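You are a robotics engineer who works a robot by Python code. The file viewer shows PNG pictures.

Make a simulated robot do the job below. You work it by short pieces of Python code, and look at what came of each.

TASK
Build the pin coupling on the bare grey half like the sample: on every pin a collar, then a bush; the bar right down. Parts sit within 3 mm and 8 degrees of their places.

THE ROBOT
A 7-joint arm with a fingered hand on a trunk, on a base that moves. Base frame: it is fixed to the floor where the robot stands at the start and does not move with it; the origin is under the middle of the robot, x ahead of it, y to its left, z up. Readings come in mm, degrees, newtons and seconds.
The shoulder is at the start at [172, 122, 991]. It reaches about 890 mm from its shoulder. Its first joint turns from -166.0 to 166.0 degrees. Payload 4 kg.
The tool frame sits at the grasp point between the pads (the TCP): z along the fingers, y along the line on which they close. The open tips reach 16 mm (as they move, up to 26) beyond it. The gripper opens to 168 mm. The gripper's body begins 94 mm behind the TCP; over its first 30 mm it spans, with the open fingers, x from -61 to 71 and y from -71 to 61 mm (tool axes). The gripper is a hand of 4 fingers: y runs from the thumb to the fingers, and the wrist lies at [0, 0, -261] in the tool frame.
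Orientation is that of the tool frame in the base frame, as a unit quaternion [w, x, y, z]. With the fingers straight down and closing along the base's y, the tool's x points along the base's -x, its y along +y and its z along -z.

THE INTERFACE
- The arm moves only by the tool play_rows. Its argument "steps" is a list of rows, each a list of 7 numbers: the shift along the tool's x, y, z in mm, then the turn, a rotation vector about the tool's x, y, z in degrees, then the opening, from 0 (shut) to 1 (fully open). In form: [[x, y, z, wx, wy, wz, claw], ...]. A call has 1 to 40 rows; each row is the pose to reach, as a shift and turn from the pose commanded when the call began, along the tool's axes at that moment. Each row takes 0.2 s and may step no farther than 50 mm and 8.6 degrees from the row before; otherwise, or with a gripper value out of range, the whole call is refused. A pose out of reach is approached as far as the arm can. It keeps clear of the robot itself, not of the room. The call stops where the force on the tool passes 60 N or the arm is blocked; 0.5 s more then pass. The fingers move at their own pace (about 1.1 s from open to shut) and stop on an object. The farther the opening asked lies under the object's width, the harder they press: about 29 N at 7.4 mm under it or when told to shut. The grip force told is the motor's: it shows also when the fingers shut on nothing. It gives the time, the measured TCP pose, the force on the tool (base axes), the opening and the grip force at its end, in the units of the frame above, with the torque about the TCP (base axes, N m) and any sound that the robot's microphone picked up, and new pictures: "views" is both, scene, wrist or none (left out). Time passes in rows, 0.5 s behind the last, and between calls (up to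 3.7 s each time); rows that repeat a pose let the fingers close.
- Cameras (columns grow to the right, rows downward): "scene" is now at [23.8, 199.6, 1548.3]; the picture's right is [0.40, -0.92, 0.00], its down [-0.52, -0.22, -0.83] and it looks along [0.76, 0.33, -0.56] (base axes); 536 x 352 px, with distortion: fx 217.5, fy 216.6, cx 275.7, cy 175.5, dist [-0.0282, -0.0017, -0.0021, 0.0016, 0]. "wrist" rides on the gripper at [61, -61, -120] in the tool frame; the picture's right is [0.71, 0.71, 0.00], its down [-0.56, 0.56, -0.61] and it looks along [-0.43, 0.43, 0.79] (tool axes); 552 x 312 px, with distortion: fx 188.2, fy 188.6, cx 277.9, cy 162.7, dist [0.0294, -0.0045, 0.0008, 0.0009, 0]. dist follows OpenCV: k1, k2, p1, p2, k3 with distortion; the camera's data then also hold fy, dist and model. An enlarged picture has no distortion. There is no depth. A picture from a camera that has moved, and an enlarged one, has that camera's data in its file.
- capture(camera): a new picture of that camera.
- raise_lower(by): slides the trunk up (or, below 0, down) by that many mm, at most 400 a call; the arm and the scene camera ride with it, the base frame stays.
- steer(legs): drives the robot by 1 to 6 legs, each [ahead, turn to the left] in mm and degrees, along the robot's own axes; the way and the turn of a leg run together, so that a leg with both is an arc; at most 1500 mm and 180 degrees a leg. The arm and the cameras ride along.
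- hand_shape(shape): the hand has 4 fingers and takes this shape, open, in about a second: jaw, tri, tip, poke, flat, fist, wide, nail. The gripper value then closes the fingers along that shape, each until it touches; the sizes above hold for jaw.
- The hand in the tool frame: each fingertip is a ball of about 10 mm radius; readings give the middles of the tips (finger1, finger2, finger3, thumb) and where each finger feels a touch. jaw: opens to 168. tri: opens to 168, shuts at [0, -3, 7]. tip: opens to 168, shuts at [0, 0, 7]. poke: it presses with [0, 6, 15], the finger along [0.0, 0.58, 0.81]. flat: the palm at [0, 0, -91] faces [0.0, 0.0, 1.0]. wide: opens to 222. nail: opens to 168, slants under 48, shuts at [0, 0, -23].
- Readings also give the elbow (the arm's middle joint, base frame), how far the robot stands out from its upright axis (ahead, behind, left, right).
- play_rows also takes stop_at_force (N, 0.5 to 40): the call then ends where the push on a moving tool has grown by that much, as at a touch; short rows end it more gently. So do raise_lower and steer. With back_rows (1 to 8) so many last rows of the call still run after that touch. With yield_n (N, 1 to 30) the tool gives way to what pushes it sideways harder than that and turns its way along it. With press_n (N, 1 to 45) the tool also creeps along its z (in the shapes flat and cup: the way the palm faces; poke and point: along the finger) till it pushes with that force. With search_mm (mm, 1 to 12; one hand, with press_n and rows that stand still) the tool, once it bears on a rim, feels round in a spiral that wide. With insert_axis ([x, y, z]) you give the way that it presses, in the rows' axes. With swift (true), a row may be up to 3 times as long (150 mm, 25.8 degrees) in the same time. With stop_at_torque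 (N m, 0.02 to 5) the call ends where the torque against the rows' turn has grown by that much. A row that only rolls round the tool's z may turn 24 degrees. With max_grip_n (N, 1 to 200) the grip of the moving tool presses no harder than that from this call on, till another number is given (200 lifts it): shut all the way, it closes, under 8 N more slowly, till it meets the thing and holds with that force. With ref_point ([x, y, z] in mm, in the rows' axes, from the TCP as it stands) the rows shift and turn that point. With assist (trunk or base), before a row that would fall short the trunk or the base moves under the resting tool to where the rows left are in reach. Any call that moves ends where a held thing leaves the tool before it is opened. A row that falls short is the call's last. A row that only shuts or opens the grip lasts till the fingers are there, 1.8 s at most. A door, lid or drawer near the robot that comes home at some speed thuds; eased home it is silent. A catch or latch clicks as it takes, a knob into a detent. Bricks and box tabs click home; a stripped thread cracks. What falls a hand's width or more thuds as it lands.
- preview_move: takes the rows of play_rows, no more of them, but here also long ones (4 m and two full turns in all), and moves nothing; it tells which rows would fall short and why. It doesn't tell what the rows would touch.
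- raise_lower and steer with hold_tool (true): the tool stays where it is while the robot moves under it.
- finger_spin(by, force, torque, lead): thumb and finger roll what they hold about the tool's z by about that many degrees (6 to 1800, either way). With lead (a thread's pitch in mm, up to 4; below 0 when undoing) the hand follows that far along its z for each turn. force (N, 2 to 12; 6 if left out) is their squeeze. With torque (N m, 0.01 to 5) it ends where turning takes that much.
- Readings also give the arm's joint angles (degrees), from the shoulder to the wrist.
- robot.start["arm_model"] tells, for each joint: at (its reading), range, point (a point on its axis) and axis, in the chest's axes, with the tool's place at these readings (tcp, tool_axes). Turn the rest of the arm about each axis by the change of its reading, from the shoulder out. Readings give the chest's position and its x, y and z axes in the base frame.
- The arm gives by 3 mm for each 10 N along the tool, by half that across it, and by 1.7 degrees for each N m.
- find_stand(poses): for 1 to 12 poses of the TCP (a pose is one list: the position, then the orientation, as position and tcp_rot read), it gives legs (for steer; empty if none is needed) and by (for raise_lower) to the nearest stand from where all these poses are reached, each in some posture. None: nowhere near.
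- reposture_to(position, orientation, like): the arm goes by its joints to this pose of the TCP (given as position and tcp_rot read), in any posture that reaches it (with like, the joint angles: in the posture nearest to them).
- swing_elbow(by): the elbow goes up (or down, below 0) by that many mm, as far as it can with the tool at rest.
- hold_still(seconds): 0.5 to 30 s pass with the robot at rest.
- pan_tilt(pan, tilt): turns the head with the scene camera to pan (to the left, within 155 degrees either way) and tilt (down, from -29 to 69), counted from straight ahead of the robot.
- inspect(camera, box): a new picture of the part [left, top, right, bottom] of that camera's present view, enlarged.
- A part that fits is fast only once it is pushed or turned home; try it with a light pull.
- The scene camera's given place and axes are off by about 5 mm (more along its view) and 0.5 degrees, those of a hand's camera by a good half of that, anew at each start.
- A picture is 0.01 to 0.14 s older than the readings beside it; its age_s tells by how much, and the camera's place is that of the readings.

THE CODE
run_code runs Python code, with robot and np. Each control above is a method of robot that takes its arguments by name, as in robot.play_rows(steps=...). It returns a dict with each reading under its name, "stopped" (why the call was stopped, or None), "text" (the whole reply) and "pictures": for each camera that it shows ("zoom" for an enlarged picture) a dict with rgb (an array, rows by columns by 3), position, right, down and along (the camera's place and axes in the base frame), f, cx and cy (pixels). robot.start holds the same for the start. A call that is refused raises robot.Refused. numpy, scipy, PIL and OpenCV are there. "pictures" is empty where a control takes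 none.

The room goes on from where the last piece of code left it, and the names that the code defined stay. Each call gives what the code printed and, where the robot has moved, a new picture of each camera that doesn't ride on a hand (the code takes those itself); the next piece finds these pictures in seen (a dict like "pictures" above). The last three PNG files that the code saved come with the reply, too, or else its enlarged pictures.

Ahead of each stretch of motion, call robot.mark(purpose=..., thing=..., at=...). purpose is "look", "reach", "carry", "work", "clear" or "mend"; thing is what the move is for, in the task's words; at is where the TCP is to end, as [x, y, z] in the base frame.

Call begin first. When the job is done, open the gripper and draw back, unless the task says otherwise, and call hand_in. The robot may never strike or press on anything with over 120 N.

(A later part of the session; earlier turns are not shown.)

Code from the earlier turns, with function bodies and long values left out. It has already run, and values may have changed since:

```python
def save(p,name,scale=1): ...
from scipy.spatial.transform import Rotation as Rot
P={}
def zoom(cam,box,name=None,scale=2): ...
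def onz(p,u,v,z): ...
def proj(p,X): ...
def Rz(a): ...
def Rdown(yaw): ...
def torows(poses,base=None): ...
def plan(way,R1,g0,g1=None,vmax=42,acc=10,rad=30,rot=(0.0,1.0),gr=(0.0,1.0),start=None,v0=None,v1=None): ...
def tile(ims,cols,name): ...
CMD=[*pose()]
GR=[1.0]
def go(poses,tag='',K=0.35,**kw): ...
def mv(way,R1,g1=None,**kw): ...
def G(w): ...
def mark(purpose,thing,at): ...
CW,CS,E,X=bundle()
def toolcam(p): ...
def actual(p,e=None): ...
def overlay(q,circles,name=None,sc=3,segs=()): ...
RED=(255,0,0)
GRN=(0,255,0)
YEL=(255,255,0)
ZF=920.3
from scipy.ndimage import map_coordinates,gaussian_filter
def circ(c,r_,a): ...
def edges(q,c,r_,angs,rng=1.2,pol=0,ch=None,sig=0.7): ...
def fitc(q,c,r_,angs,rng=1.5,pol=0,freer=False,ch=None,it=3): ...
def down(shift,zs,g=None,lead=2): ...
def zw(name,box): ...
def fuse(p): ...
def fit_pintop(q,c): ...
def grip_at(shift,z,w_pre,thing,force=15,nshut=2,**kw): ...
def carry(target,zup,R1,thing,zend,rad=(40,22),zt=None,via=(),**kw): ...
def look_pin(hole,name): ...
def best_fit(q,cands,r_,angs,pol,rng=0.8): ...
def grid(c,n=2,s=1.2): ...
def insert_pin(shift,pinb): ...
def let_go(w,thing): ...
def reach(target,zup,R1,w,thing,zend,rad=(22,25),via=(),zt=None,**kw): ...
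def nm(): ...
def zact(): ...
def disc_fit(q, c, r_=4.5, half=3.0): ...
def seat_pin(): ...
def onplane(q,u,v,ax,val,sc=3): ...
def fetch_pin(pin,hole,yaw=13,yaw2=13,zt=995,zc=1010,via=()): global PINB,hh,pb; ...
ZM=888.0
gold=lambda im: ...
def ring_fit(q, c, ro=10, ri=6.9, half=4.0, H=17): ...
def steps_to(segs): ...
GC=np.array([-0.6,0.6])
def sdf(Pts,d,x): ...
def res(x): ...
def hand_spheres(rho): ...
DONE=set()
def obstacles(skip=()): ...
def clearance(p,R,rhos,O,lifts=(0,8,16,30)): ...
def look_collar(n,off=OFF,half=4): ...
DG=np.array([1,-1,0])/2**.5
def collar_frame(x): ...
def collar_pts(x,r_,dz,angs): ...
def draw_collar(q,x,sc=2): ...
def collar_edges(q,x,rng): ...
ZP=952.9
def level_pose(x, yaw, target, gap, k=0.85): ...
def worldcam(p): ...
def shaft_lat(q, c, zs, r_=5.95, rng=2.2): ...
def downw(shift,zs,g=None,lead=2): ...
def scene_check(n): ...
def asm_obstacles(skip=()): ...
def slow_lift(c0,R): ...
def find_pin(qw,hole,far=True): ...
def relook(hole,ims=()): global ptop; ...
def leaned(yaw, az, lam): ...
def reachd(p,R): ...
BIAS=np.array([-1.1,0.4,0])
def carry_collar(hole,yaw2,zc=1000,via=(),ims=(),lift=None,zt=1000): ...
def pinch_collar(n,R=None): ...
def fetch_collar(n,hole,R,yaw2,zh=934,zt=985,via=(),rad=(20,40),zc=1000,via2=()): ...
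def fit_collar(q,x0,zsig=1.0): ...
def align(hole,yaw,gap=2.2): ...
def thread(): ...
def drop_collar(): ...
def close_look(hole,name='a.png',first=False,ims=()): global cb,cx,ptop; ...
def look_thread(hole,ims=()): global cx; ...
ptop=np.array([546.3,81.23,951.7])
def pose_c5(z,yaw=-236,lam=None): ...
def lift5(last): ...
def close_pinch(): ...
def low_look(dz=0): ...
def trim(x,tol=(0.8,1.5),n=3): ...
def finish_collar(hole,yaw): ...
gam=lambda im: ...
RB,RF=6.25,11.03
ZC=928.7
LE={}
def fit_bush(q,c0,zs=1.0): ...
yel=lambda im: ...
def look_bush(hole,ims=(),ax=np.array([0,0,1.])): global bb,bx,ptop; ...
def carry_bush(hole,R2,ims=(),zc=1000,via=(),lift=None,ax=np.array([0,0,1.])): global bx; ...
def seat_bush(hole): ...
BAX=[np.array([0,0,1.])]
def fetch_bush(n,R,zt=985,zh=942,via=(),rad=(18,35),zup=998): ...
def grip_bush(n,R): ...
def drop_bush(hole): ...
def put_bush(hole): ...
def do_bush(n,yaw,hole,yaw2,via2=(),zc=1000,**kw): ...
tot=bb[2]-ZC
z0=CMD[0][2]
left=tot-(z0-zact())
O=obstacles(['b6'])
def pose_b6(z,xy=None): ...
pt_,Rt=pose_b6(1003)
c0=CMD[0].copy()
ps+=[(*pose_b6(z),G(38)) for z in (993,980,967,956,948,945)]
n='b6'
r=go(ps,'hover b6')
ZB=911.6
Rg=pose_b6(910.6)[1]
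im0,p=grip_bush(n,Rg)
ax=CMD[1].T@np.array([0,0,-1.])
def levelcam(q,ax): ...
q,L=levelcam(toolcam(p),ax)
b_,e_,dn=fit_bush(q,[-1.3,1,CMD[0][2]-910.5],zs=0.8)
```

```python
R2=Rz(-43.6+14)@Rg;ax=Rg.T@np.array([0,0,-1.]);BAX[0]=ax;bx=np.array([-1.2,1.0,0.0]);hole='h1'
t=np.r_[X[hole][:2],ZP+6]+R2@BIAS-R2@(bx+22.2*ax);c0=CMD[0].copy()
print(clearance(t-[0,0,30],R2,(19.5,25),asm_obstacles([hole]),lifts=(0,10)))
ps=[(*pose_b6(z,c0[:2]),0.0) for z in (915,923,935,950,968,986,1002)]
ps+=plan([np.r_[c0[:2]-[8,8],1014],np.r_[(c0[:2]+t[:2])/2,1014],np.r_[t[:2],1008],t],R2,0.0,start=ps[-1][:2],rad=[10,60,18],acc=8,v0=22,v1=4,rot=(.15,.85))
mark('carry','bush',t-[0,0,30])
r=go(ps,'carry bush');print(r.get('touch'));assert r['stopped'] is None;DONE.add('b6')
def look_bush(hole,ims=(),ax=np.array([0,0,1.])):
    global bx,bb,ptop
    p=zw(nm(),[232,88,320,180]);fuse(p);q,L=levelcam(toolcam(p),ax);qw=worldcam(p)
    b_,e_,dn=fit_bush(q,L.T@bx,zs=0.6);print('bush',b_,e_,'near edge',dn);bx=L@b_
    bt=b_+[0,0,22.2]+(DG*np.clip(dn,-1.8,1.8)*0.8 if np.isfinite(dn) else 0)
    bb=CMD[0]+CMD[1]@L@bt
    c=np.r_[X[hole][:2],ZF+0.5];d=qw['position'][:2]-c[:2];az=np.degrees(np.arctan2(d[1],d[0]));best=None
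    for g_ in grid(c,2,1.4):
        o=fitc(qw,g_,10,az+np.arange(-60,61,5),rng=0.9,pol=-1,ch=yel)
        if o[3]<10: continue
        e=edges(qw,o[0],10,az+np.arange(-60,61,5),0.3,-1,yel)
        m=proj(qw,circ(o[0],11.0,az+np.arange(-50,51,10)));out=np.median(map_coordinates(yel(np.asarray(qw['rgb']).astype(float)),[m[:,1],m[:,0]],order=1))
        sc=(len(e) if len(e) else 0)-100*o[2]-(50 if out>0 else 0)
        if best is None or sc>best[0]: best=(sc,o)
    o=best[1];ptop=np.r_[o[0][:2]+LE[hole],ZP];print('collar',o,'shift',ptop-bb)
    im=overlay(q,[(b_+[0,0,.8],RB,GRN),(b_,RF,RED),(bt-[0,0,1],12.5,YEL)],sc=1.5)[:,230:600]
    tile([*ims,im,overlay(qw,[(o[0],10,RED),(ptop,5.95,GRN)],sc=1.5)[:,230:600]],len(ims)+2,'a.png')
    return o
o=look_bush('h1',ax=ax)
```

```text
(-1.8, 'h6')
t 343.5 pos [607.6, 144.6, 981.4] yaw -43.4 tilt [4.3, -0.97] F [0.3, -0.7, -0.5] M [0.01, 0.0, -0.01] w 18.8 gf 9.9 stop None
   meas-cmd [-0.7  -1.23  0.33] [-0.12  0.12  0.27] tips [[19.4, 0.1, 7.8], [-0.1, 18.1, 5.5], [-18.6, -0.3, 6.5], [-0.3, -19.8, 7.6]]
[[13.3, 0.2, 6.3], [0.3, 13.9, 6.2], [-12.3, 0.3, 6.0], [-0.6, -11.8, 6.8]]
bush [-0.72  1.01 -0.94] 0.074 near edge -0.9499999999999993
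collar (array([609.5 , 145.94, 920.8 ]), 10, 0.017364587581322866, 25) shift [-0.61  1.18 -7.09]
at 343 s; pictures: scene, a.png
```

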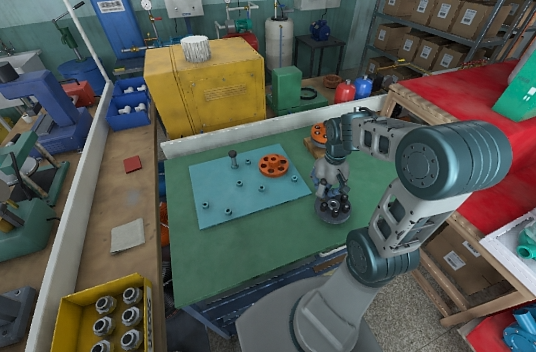

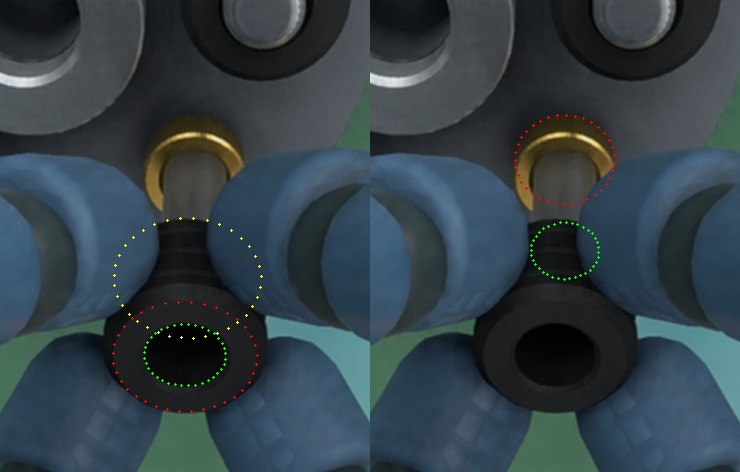

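```python
ax2=ax-DG*0.85/22.2;ax2/=np.linalg.norm(ax2);BAX[0]=ax2
Rn=Rot.align_vectors([[0,0,-1.]],[CMD[1]@ax2])[0].as_matrix()@CMD[1]
bt=CMD[1].T@(bb-CMD[0]);t=np.r_[ptop[:2],ZP+2.8]-Rn@bt;c0=CMD[0].copy()
Rm=CMD[1]@Rot.from_rotvec(0.6*Rot.from_matrix(CMD[1].T@Rn).as_rotvec()).as_matrix()
go([(c0+(t-c0)*0.6,Rm,0.0),(t,Rn,0.0)],'align');o=look_bush('h1',ax=ax2)
left=seat_bush('h1')
if left>2:
    z0=CMD[0][2];mark('work','bush',CMD[0]-[0,0,left])
    r=go([(CMD[0].copy(),CMD[1],GR[0])]*3,'search',press_n=8,search_mm=3,K=1.0,insert_axis=[float(v) for v in CMD[1].T@[0,0,-1.]])
    left-=z0-zact();print('left',left)
if left<2: drop_bush('h1')
```

```text
t 344.4 pos [608.3, 145.9, 976.4] yaw -43.4 tilt [2.36, -1.19] F [-0.2, -0.2, -0.7] M [0.0, 0.02, 0.02] w 18.8 gf 10.2 stop None
   meas-cmd [ 0.3  -0.23 -0.62] [-0.27 -0.14 -0.  ] tips [[19.4, 0.1, 7.8], [-0.1, 18.1, 5.5], [-18.6, -0.3, 6.5], [-0.3, -19.8, 7.6]]
bush [-1.21  1.46 -0.05] 0.042 near edge -0.3249999999999993
collar (array([609.  , 145.48, 920.8 ]), 10, 0.038798305508168686, 25) shift [-1.72 -0.2  -1.51]
t 346.1 pos [607.6, 146.4, 972.7] yaw -43.5 tilt [2.51, -1.12] F [-0.7, 0.3, 0.0] M [0.03, -0.03, -0.03] w 19.1 gf 9.9 stop stopped in row 6: the force on the tool changed by as much as was asked; the commanded pose now lies on the row's line, as far along as the tool got
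   meas-cmd [ 0.94  0.66 25.75] [-0.08 -0.17 -0.  ] tips [[19.4, 0.1, 7.8], [0.1, 19.9, 5.7], [-18.6, -0.3, 6.5], [-0.3, -19.8, 7.6]]
[[12.8, -0.3, 7.3], [-0.2, 13.3, 5.7], [-12.1, 0.0, 6.4], [0.3, -11.7, 7.3]]
left to go 21.936424566928007
t 365.2 pos [609.5, 146.9, 949.6] yaw -43.3 tilt [1.58, -1.0] F [-3.9, -0.6, 1.5] M [-0.02, 0.07, 0.04] w 20.0 gf 10.0 stop None
   meas-cmd [  2.44   0.73 -23.18] [0.07 0.84 0.06] tips [[19.9, -0.2, 6.1], [0.5, 19.0, 5.7], [-18.6, -0.3, 6.5], [-0.3, -19.8, 7.6]]
left -1.2031125811965246
t 367.2 pos [609.2, 146.1, 951.6] yaw -43.3 tilt [1.68, -1.04] F [-0.3, -0.1, -1.1] M [-0.01, -0.01, -0.02] w 32.4 gf 0.1 stop None
   meas-cmd [-0.19 -0.77  1.96] [-0.07 -0.09  0.01] tips [[26.1, 0.3, 6.7], [-0.1, 26.2, 7.4], [-26.2, -0.8, 7.9], [-0.2, -26.2, 6.9]]
at 367 s; pictures: scene, a.png, c.png
```

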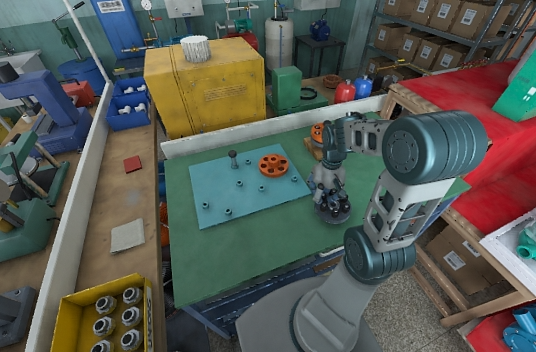

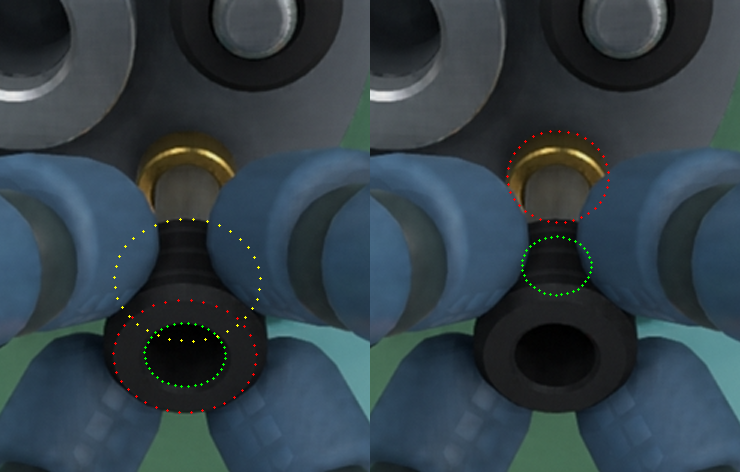

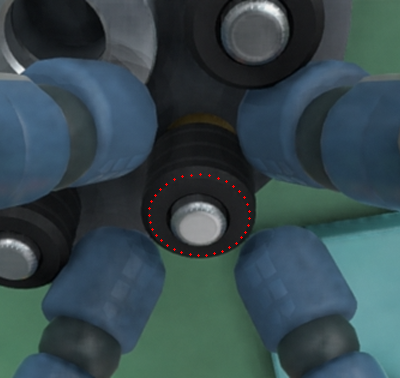

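```python
R=Rdown(-6.8);t=np.r_[X['oh'][:2],972]+R@BIAS
r=reach(t,1000,R,68,'orange half',935,zt=1000,rad=(18,20))
p=zw(nm(),[195,70,357,200]);fuse(p);qw=worldcam(p)
ZO=910.6;ZH=938.0
hub=best_fit(qw,grid(np.r_[X['oh'][:2],ZH-1.2],2),10.5,np.arange(0,360,6),1,rng=0.9);hub=fitc(qw,hub[0],10.5,np.arange(0,360,6),rng=0.6,pol=1,freer=True);print('bore',hub)
near=hub[0]+44*np.array([np.cos(np.radians(218.2)),np.sin(np.radians(218.2)),0]);near[2]=ZO-1.2
nh=best_fit(qw,grid(near,1),13,np.arange(0,360,6),1,rng=0.9);nh=fitc(qw,nh[0],13,np.arange(0,360,6),rng=0.6,pol=1,freer=True);print('near hole',nh)
rim=fitc(qw,np.r_[hub[0][:2],ZM+0.8],65,218+np.arange(-45,46,2),rng=1.5,pol=-1,ch=lambda im:im[...,0]-im[...,2]);print('rim',rim)
d=nh[0]-hub[0];print(np.hypot(*d[:2]),np.degrees(np.arctan2(d[1],d[0]))%60)
overlay(qw,[(hub[0],hub[1],GRN),(nh[0],nh[1],GRN),(rim[0],65,YEL),(np.r_[hub[0][:2],ZH],24,YEL)],'a.png',sc=2);
```

```text
t 370.6 pos [840.7, 293.5, 970.1] yaw -7.1 tilt [0.33, -0.25] F [1.0, 0.0, -0.2] M [0.0, 0.01, -0.01] w 66.5 gf 0.1 stop None
   meas-cmd [ 3.46 -1.03 -1.9 ] [-0.25 -0.33 -0.31] tips [[42.8, -0.2, 7.4], [-0.1, 43.1, 7.6], [-42.6, 0.0, 7.0], [0.7, -44.6, 6.7]]
bore (array([837.78, 293.32, 936.8 ]), np.float64(11.019722720085776), 0.04250205697854184, 60)
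near hole (array([802.61, 265.81, 909.4 ]), np.float64(13.400068764133309), 0.028766269723098283, 31)
rim (array([837.78, 293.32, 888.8 ]), 65, 9.9, 0)
44.65703640406036 38.03118342676618
at 371 s; pictures: scene, a.png
```

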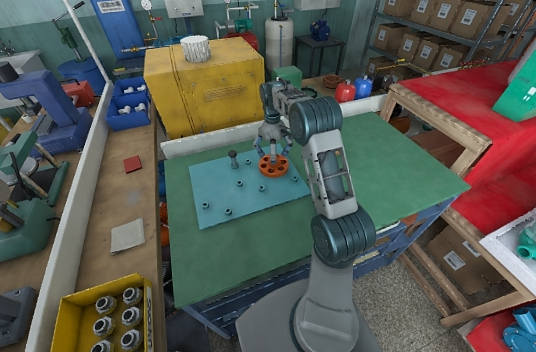

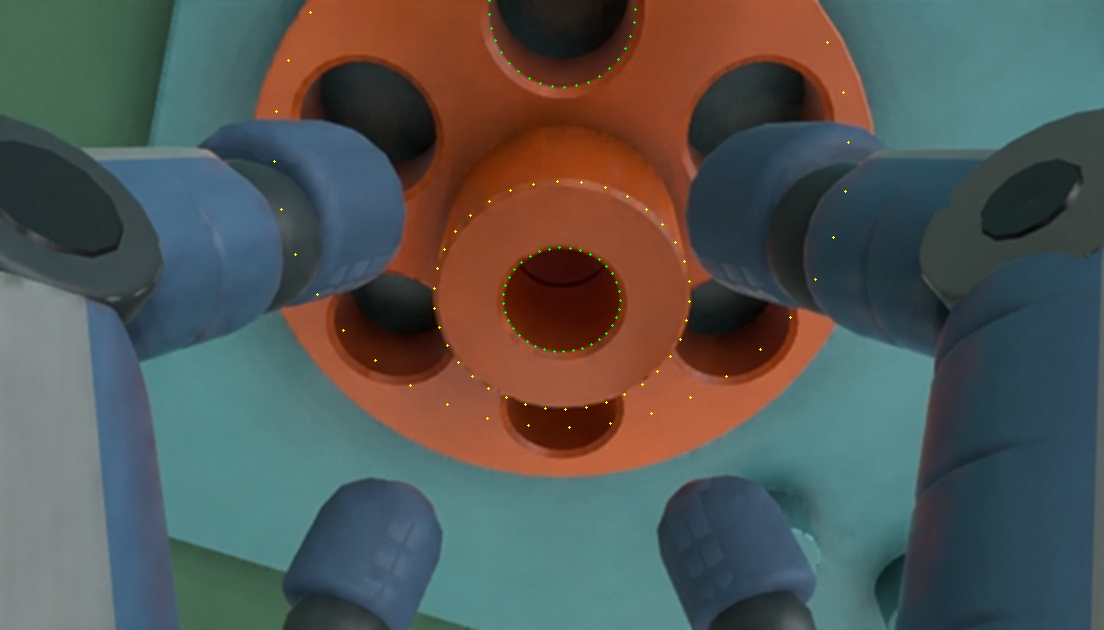

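```python
p2=robot.capture(camera='wrist')['pictures']['wrist'];print(actual(p2)[0],actual(p)[0],CMD[0])
t=hub[0]-R@np.r_[-0.8,0.8,0];t[2]=935;sh=t[:2]-CMD[0][:2];t[:2]=CMD[0][:2]+0.7*sh;print(sh)
mark('reach','orange half',t)
ps=mv([np.r_[t[:2],955],t],R,G(62),vmax=11,acc=5,rad=6,v1=3)
r=go(ps+[(t,R,0.0)]*4,'grip orange',max_grip_n=30);print(r.get('touch'))
def fit_orange(q,c0):
    # c0: middle of the hub's top, in the camera's frame of reference (z down)
    c0=np.array(c0,float)
    hb=best_fit(q,grid(c0+[0,0,1.2],2),11.0,np.arange(0,360,6),1,rng=0.9);hb=fitc(q,hb[0],11.0,np.arange(0,360,6),rng=0.5,pol=1,freer=True)
    nr=hb[0]+DG*44+[0,0,27.4];nh=best_fit(q,grid(nr,1),13.2,np.arange(0,360,6),1,rng=0.9);nh=fitc(q,nh[0],13.2,np.arange(0,360,6),rng=0.5,pol=1,freer=True)
    return hb,nh
p=zw(nm(),[200,55,352,200]);fuse(p);q=toolcam(p);hb,nh=fit_orange(q,[-.8,.8,CMD[0][2]-ZH]);print(hb,nh)
overlay(q,[(hb[0],hb[1],GRN),(nh[0],nh[1],GRN)],'a.png',sc=1.7);
```

```text
[841.49 294.41 969.29] [841.49 294.41 969.29] [840.9  293.73 970.19]
[-4.01 -1.1 ]
t 373.6 pos [836.0, 293.5, 934.7] yaw -7.0 tilt [-0.21, 0.36] F [-0.5, -0.8, -0.1] M [0.05, -0.01, -0.02] w 41.7 gf 29.1 stop None
   meas-cmd [-2.09  0.55 -0.3 ] [ 0.36  0.21 -0.2 ] tips [[28.3, 0.8, 5.1], [0.8, 28.4, 7.1], [-28.5, -0.5, 6.2], [0.6, -30.1, 5.5]]
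[[23.6, 0.1, 6.0], [0.4, 23.4, 6.9], [-22.7, -0.8, 5.2], [0.7, -23.8, 5.2]]
(array([-1.96,  0.43, -2.05]), np.float64(10.983812708343946), 0.04370176818108895, 60) (array([ 29.49, -31.29,  25.35]), np.float64(13.374629219494262), 0.04724970201556822, 55)
at 374 s; pictures: scene, a.png
```

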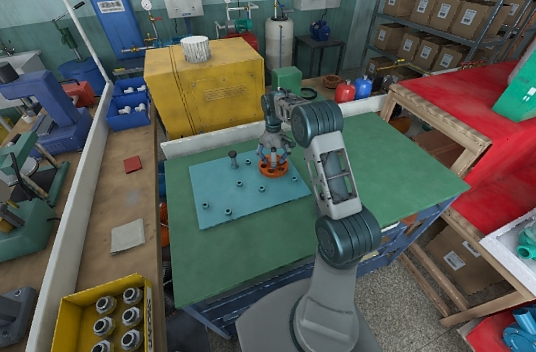

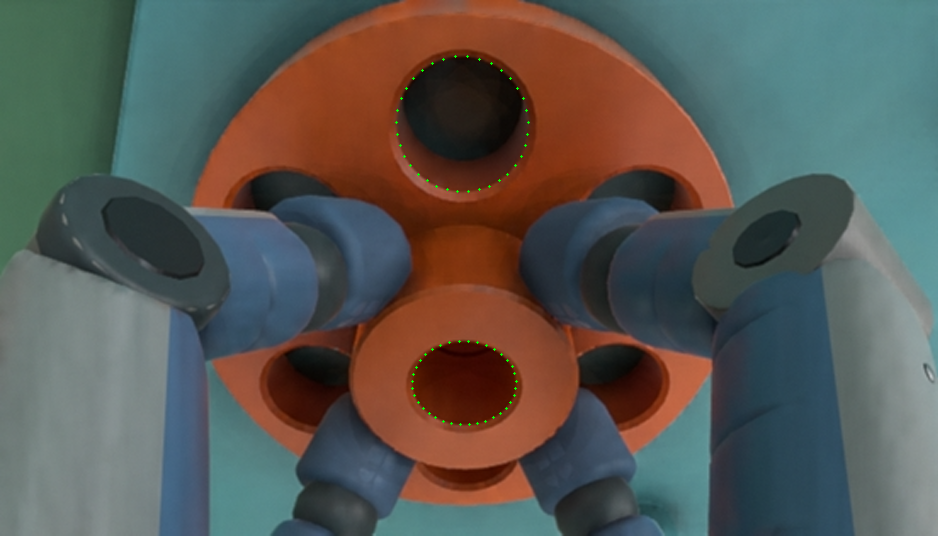

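```python
mark('carry','orange half',CMD[0]+[0,0,28])
r=go(down([0,0],[-2,-6,-12,-19,-25,-28]),'lift orange');print(r.get('touch'))
hb0,nh0=hb,nh
p=zw(nm(),[200,55,352,200]);fuse(p);q=toolcam(p);hb,nh=fit_orange(q,hb0[0]-[0,0,1.2]);print(hb,nh)
overlay(q,[(hb[0],hb[1],GRN),(nh[0],nh[1],GRN)],'a.png',sc=1.2);
```

```text
t 375.1 pos [835.8, 292.0, 963.2] yaw -7.0 tilt [-0.21, 0.36] F [0.5, 0.4, -7.3] M [-0.01, -0.04, 0.01] w 41.7 gf 28.6 stop None
   meas-cmd [-0.75 -1.47  0.45] [ 0.14  0.11 -0.09] tips [[28.3, 0.8, 5.1], [0.8, 28.4, 7.1], [-28.5, -0.5, 6.2], [0.6, -30.1, 5.5]]
[[22.9, -0.7, 6.6], [-0.4, 22.7, 6.9], [-22.8, -0.5, 6.2], [0.0, -24.0, 6.3]]
(array([-1.89,  0.38, -2.05]), np.float64(10.973355835782552), 0.06159107169570799, 60) (array([ 29.12, -31.25,  25.35]), np.float64(13.065895204653678), 0.08345283412660542, 45)
at 375 s; pictures: scene, a.png
```

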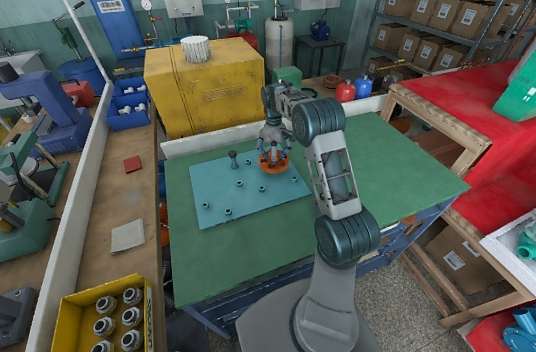

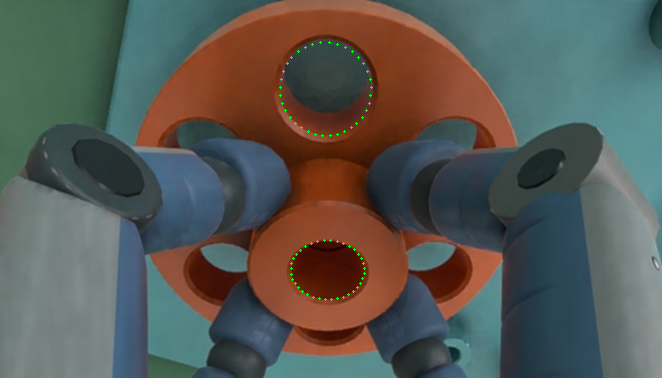

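```python
ps_=robot.capture(camera='scene')['pictures']['scene'];save(ps_,'s_now.png',2)
pw_=robot.capture(camera='wrist')['pictures']['wrist'];save(pw_,'w_now.png',2)
z_=zoom('scene',[200,130,400,260],'sz_now',2)
print(hb,nh,BIAS,GC if 'GC' in globals() else None)
```

```text
(array([-1.89,  0.38, -2.05]), np.float64(10.973355835782552), 0.06159107169570799, 60) (array([ 29.12, -31.25,  25.35]), np.float64(13.065895204653678), 0.08345283412660542, 45) [-1.1  0.4  0. ] [-0.6  0.6]
at 375 s; pictures: s_now.png, w_now.png, sz_now.png
```

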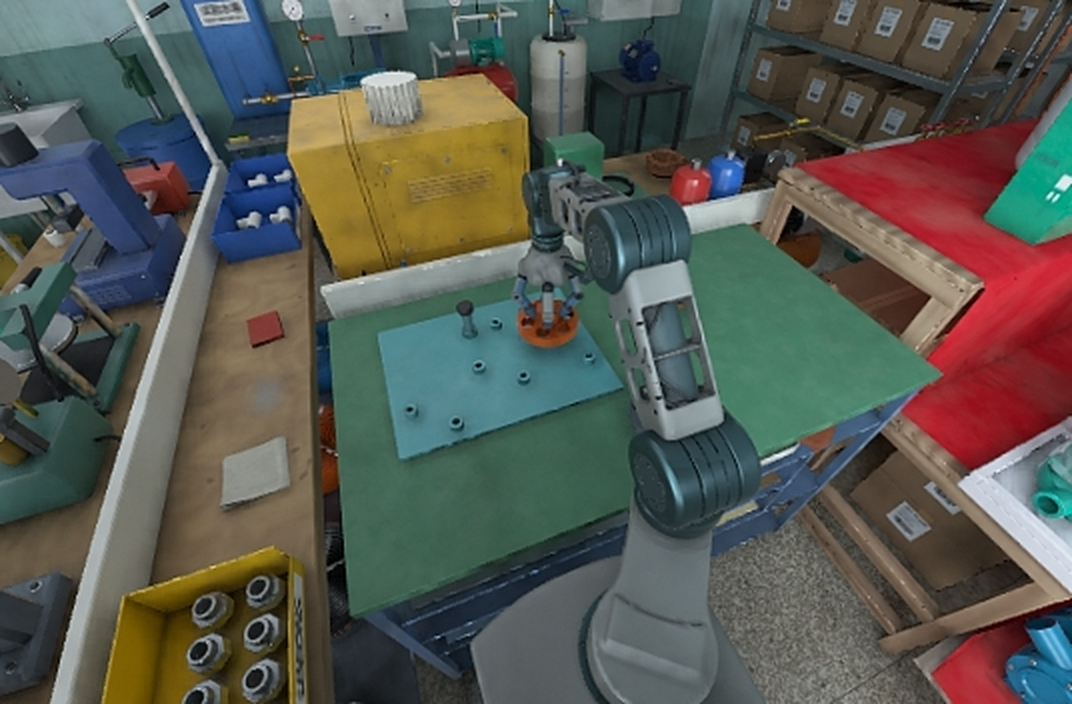

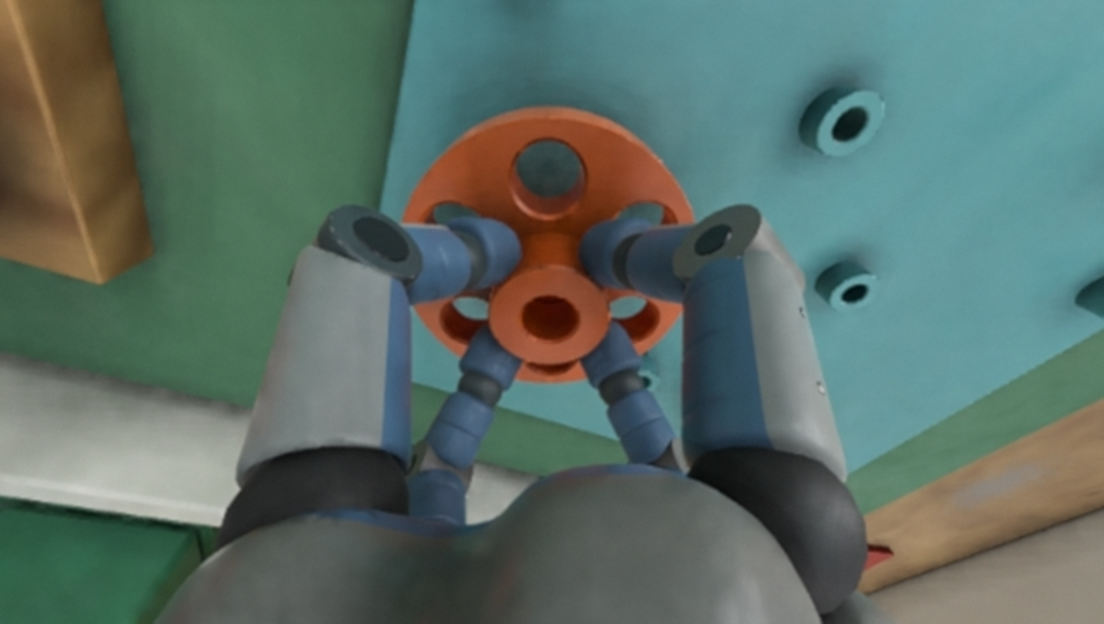

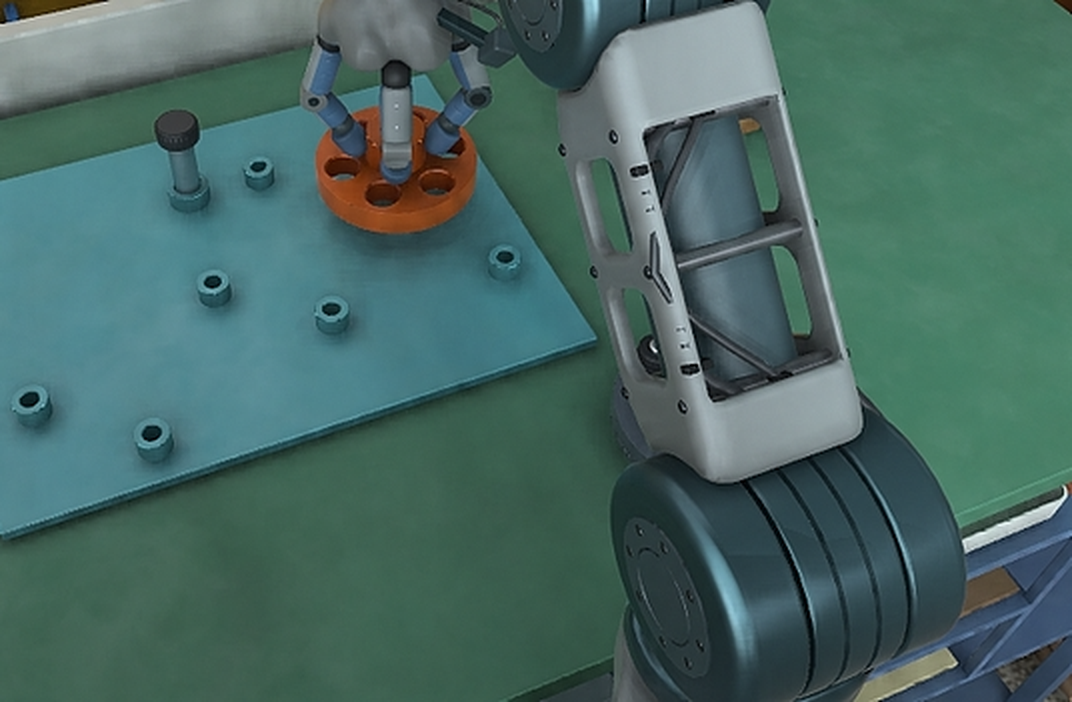

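```python
q=worldcam(pw_)
for uv in [(51,141),(76,126),(0,130),(52,0)]:
    print(uv,onz(q,*uv,885).round(0),onz(q,*uv,925).round(0))
print([k for k in P.keys()][:60], len(P))
Rg=Rdown(1.4)
off=np.array([-1.89,0.38,0.0])
tg=np.r_[X['hc'][:2],1007]-Rg@off
print(tg)
c0=CMD[0].copy()
ps=mv([np.r_[c0[:2],1018],np.r_[tg[:2],1018],tg],Rg,0.0,rad=[45,12],acc=8,v0=5,rot=(0.15,0.85),vmax=36)
print(np.array([p[0] for p in ps]).round(1))
print(robot.preview_move(steps=torows(ps,base=CMD))['text'])
```

```text
(51, 141) [1025.  104.  885.] [973. 131. 925.]
(76, 126) [985. 124. 885.] [941. 147. 925.]
(0, 130) [1041.   60.  885.] [986.  96. 925.]
(52, 0) [869.  99. 885.] [849. 127. 925.]
['w0a', 'w0b', 's0a', 's0s', 's0b', 's0g', 'w0c', 'w0d', 'w0e', 'w1', 'w1a', 's1a', 's1g', 'w1g', 'w1m', 'w1b', 'w2', 'w2a', 'w2r', 'w2l', 'w2g', 's2l', 's3', 'w3', 'w3m', 's3m', 's3g', 'w3g', 'w4', 's4a', 'w4a', 'w4b', 'w4c', 'w0', 'w5a', 'w6a', 'w6b', 'w6c', 'w7a', 'w8a', 'w9a', 'w9b', 'w11', 'w12', 'w13', 'w14', 'w15', 'w16', 'w17', 'w18', 'w19', 'w20', 'w21', 'w22', 'w23', 'wx', 'w24', 'w25', 'w26', 'w27'] 163
[ 576.5   113.81 1007.  ]
[[ 836.2  292.6  969.9]
 [ 835.5  292.1  984.3]
 [ 828.5  287.3 1004.5]
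 [ 806.9  272.5 1017.4]
 [ 778.   252.5 1018. ]
 [ 748.9  232.5 1018. ]
 [ 719.8  212.5 1018. ]
 [ 690.7  192.4 1018. ]
 [ 661.6  172.4 1018. ]
 [ 632.6  152.4 1018. ]
 [ 607.6  135.2 1018. ]
 [ 589.   122.5 1018. ]
 [ 577.9  114.7 1013.8]
 [ 576.5  113.8 1007. ]]
every row is in reach
fingertips at the last pose, as now bent (base frame): [[548.0, 114.0, 1001.0], [576.0, 143.0, 1000.0], [606.0, 115.0, 1001.0], [578.0, 84.0, 1001.0]]
at 375 s; pictures: scene
```

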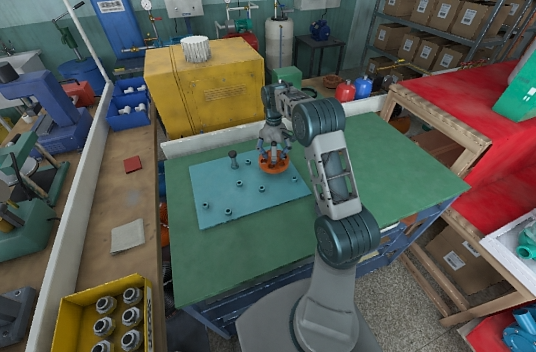

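```python
mark('carry','orange half',np.r_[tg[:2],975.5])
tg[2]=1008
ps=mv([np.r_[c0[:2],1019],np.r_[tg[:2],1019],tg],Rg,0.0,rad=[45,12],acc=8,v0=5,rot=(0.15,0.85),vmax=36)
r=go(ps,'carry orange')
pw_=robot.capture(camera='wrist')['pictures']['wrist'];fuse(pw_);save(pw_,'w_now.png',2)
po=zw('wo1',[195,20,355,200]);fuse(po);save(po,'wo1.png',2)
print(CMD)
```

```text
t 378.4 pos [574.8, 115.4, 1008.8] yaw 1.7 tilt [0.23, -0.34] F [-1.0, 0.5, -5.9] M [0.01, -0.01, 0.04] w 41.7 gf 29.3 stop None
   meas-cmd [-1.7   1.59  0.8 ] [-0.34 -0.23  0.32] tips [[28.3, 0.8, 5.1], [0.8, 28.4, 7.1], [-28.5, -0.5, 6.2], [0.6, -30.1, 5.5]]
[array([ 575.2 ,  114.54, 1008.09]), array([[-1.  , -0.03,  0.  ],
       [-0.03,  1.  , -0.  ],
       [-0.  , -0.  , -1.  ]])]
at 378 s; pictures: scene, w_now.png, wo1.png
```

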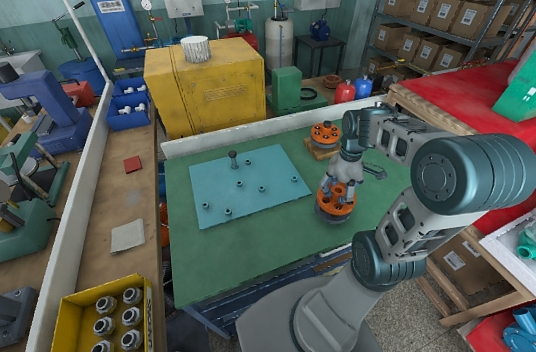

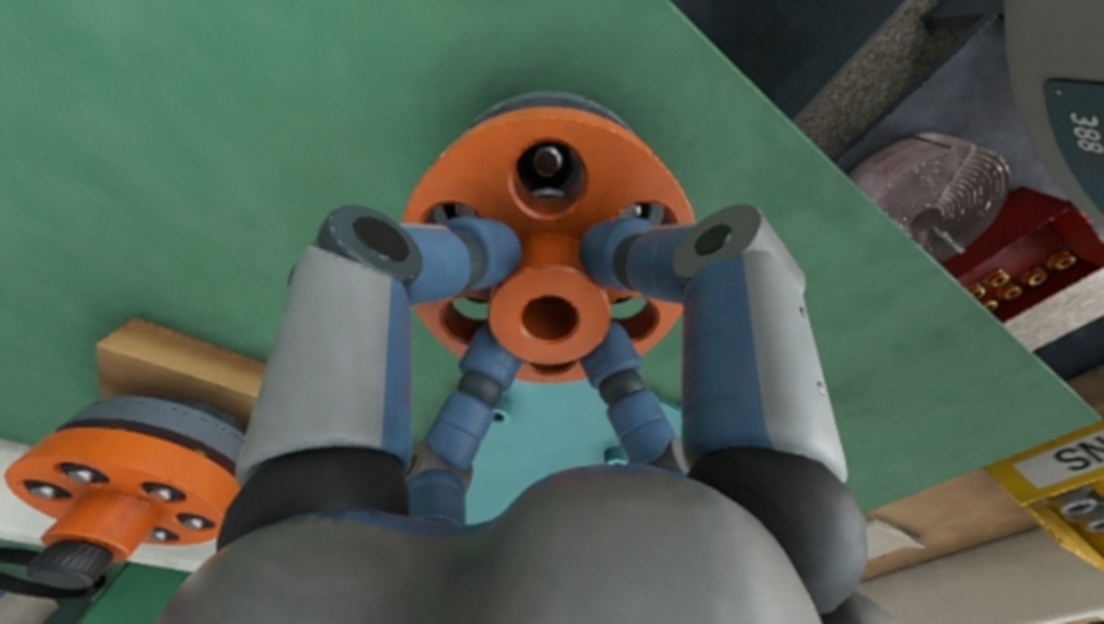

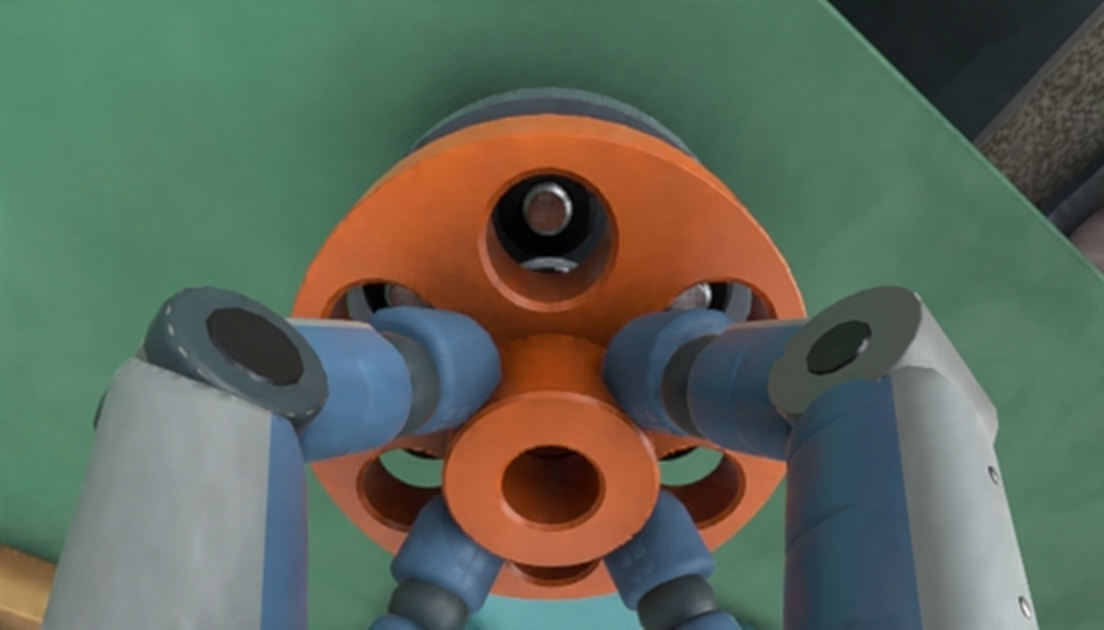

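```python
p1=zw('wo2',[228,45,320,125]);fuse(p1)
p2=zw('wo3',[205,85,345,135]);fuse(p2)
q1=toolcam(p1);q2=toolcam(p2);q0=toolcam(po)
hb,nh=fit_orange(q0,[-1.9,0.4,-3.25]);print(hb,nh)
R=CMD[1];t=lambda w:R.T@(np.array(w)-CMD[0])
pins={k:t(np.r_[X[k][:2],ZP]) for k in ['h3','h4','h5']};print(pins)
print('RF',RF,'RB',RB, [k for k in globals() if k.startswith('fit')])
hc_t=t(np.r_[X['hc'][:2],ZF])
cs=[(c,5.0,GRN) for c in pins.values()]+[(c+[0,0,2.8],12.4,YEL) for c in pins.values()]+[(hc_t,64.9,GRN),(nh[0],nh[1],RED),(nh[0]+[0,0,20.2],nh[1],RED)]
overlay(q1,cs,'o1.png',sc=2);overlay(q2,cs,'o2.png',sc=2)
zs_=zoom('scene',[305,175,365,235],'sz1',2)
```

```text
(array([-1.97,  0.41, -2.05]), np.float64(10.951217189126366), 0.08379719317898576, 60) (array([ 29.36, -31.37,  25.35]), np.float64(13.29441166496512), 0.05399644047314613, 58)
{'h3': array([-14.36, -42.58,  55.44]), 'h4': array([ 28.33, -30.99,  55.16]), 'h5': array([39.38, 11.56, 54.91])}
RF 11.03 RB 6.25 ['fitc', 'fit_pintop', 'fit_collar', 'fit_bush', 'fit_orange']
at 378 s; pictures: o1.png, o2.png, sz1.png
```

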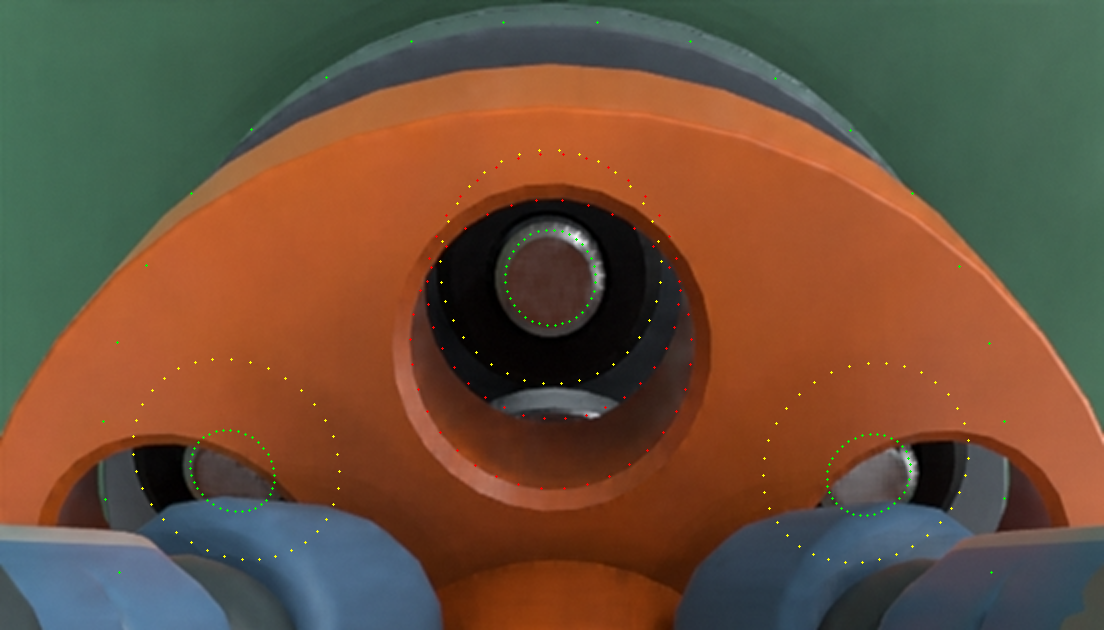

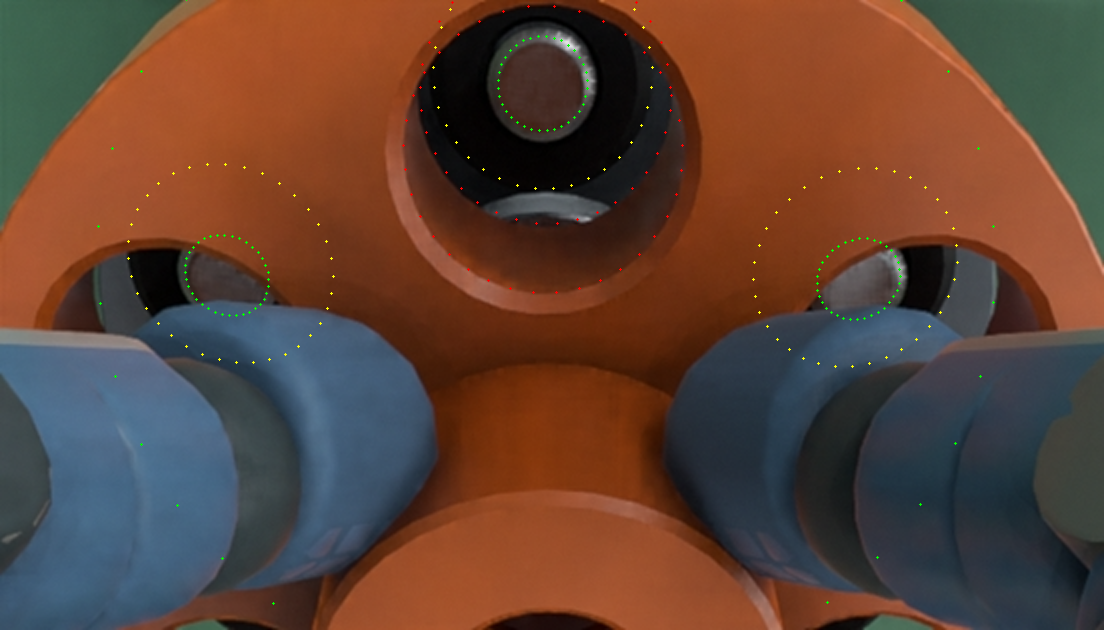

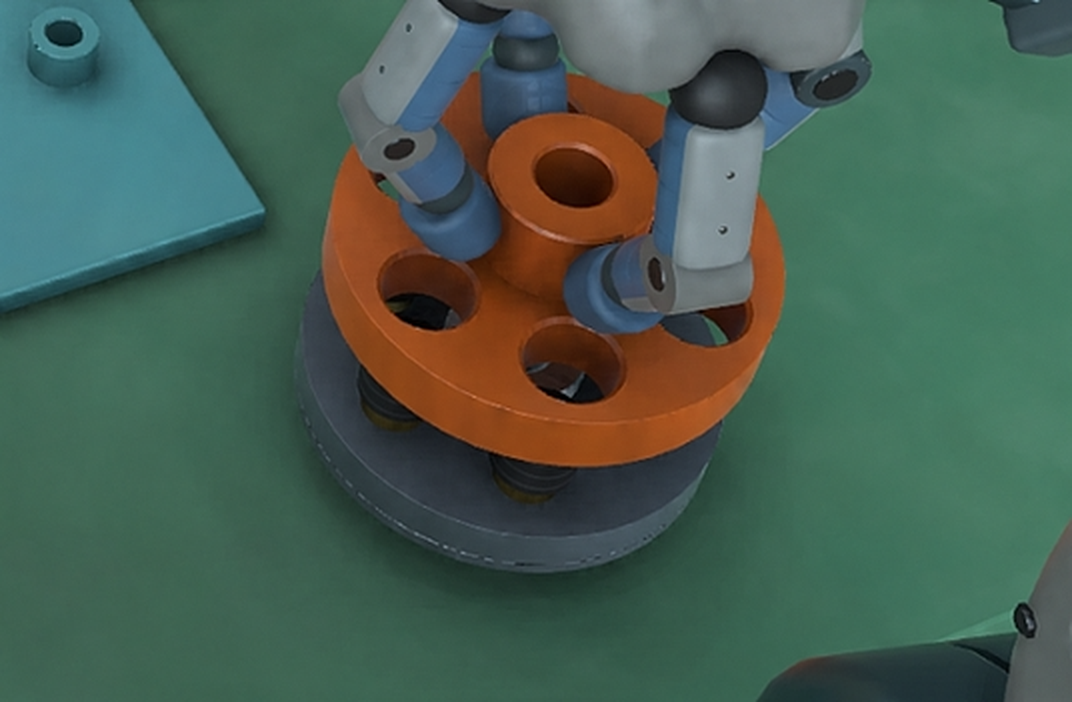

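```python
for q in (q1,q2):
    f4=fitc(q,pins['h4']+[0,0,1.0],5.9,np.arange(0,360,6),rng=0.9,pol=-1,freer=True,ch=gam);print('pin4',f4)
    # outer arcs of the side bushes and pins
    for k,a0 in (('h3',-135),('h5',45)):
        e=edges(q,pins[k]+[0,0,1.0],5.9,np.arange(a0-30,a0+31,6),1.2,-1,gam);print(k,'pin',np.round(np.hypot(*(e[:,:2]-pins[k][:2]).T),2),e[:,4])
        e=edges(q,pins[k]+[0,0,3.5],12.4,np.arange(a0-18,a0+19,6),1.5,1,gam);print(k,'bush',np.round(np.hypot(*(e[:,:2]-pins[k][:2]).T),2),e[:,4])
    e=edges(q,pins['h4']+[0,0,3.5],12.4,np.arange(20,260,10),1.2,1,gam);print('h4 bush',np.round(np.hypot(*(e[:,:2]-pins['h4'][:2]).T),2),e[:,4])
e=edges(q1,hc_t,64.9,np.arange(-80,-10,5),2,1,gam);print('rim',np.round(np.hypot(*(e[:,:2]-hc_t[:2]).T),2),e[:,4]);print(hc_t)
# orange holes
c=hb[0].copy();c[2]=25.35
for a in (-105,-45,15,75,195):
    h=c+44.3*np.array([np.cos(np.radians(a-0.3)),np.sin(np.radians(a-0.3)),0])
    print(a,h.round(2))
```

```text
pin4 (array([ 28.12, -30.95,  56.16]), np.float64(6.300308665558199), 0.10744134824916092, 60)
h3 pin [6.45 6.45 6.4  6.35 6.3  6.25 6.2  6.   6.05 5.9  5.8 ] [-165. -159. -153. -147. -141. -135. -129. -123. -117. -111. -105.]
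h3 bush [12.77 12.65 12.71 12.65 12.59 13.52] [-153. -147. -141. -135. -129. -123.]
h5 pin [5.7  5.8  5.85 6.   6.   6.15 6.2  6.35 6.4  6.5  6.55] [15. 21. 27. 33. 39. 45. 51. 57. 63. 69. 75.]
h5 bush [12.71 11.09 12.4  12.4 ] [27. 51. 57. 63.]
h4 bush [12.25 12.5  12.5  12.6  12.7  12.75 12.8  12.9  12.95 13.15 13.15 13.25 13.3  13.2  13.2  13.15 13.15 12.95 12.8  11.45 12.25] [ 20.  40.  50.  60.  70.  80.  90. 100. 110. 130. 140. 160. 170. 180. 190. 200. 210. 220. 230. 240. 250.]
pin4 (array([ 28.14, -31.03,  56.16]), np.float64(6.316352428810949), 0.10678099065446867, 59)
h3 pin [6.5  6.4  6.35 6.3  6.25 6.2  6.25 6.1  6.1  6.   5.9 ] [-165. -159. -153. -147. -141. -135. -129. -123. -117. -111. -105.]
h3 bush [12.71 12.65 12.65 12.59 12.59 13.52] [-153. -147. -141. -135. -129. -123.]
h5 pin [5.8  5.85 5.9  5.9  6.   6.1  6.2  6.25 6.3  6.4  6.5 ] [15. 21. 27. 33. 39. 45. 51. 57. 63. 69. 75.]
h5 bush [12.84 12.4  12.34] [27. 57. 63.]
h4 bush [12.25 13.   12.45 12.5  12.6  12.65 12.75 12.85 12.95 13.05 13.1  13.1  13.2  13.2  13.15 13.15 13.1  12.95 12.85 11.5  12.3 ] [ 20.  40.  50.  60.  70.  80.  90. 100. 110. 130. 140. 160. 170. 180. 190. 200. 210. 220. 230. 240. 250.]
rim [64.48 64.65 64.48 64.4  64.4  64.32 64.4  64.07 64.07 64.15 63.98 64.07 64.15] [-80. -75. -70. -65. -60. -55. -50. -40. -35. -30. -25. -20. -15.]
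[-2.88 -0.05 87.79]
-105 [-13.66 -42.32  25.35]
-45 [ 29.19 -31.08  25.35]
15 [40.88 11.65 25.35]
75 [ 9.72 43.14 25.35]
195 [-44.82 -10.83  25.35]
at 378 s; pictures: none, as the robot has not moved
```

```python
c=np.array([-1.97,0.41,0])
e=edges(q1,c+[0,0,45.7],64.9,np.arange(-75,-14,5),1.5,0,None);print('orange rim low',np.round(np.hypot(*(e[:,:2]-c[:2]).T),2),e[:,4])
e=edges(q1,c+[0,0,24.6],64.5,np.arange(-110,21,10),1.5,0,None);print('orange rim top',np.round(np.hypot(*(e[:,:2]-c[:2]).T),2),e[:,4])
e=edges(q0,c+[0,0,24.6],64.5,np.r_[np.arange(-130,-100,6),np.arange(10,45,6),np.arange(120,150,6)],2.5,0,None);print('orange rim top',np.round(np.hypot(*(e[:,:2]-c[:2]).T),2),e[:,4])
cs=[]
for a in (-105,-45,15,75,135,195):
    h=np.array([-1.7,0.15,25.35])+44.2*np.array([np.cos(np.radians(a-0.4)),np.sin(np.radians(a-0.4)),0])
    cs+=[(h,13.3,GRN),(h-[0,0,1.2],14.5,YEL)]
cs+=[([-1.7,0.15,24.6],64.9,GRN),([-1.7,0.15,45.7],64.9,YEL)]
overlay(q0,cs,'o1.png',sc=2);overlay(q1,cs,'o2.png',sc=2)
```

```text
orange rim low [65.78 65.71 65.71 65.78 65.65 65.65 65.71 65.59 65.59 65.65 65.53 65.46 65.53] [-75. -70. -65. -60. -55. -50. -45. -40. -35. -30. -25. -20. -15.]
orange rim top [65.5  65.44 65.56 65.38 64.94 65.06 64.94 65.31] [-90. -70. -60. -50. -40. -30. -20.   0.]
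orange rim top [64.81 62.52 63.46 65.54 65.33 65.23 62.21 63.35 66.27 64.5  63.77 63.98 64.19 64.19 63.98] [-130. -124. -112. -106.   10.   16.   22.   28.   34.   40.  120.  126.  132.  138.  144.]
at 378 s; pictures: o1.png, o2.png
```

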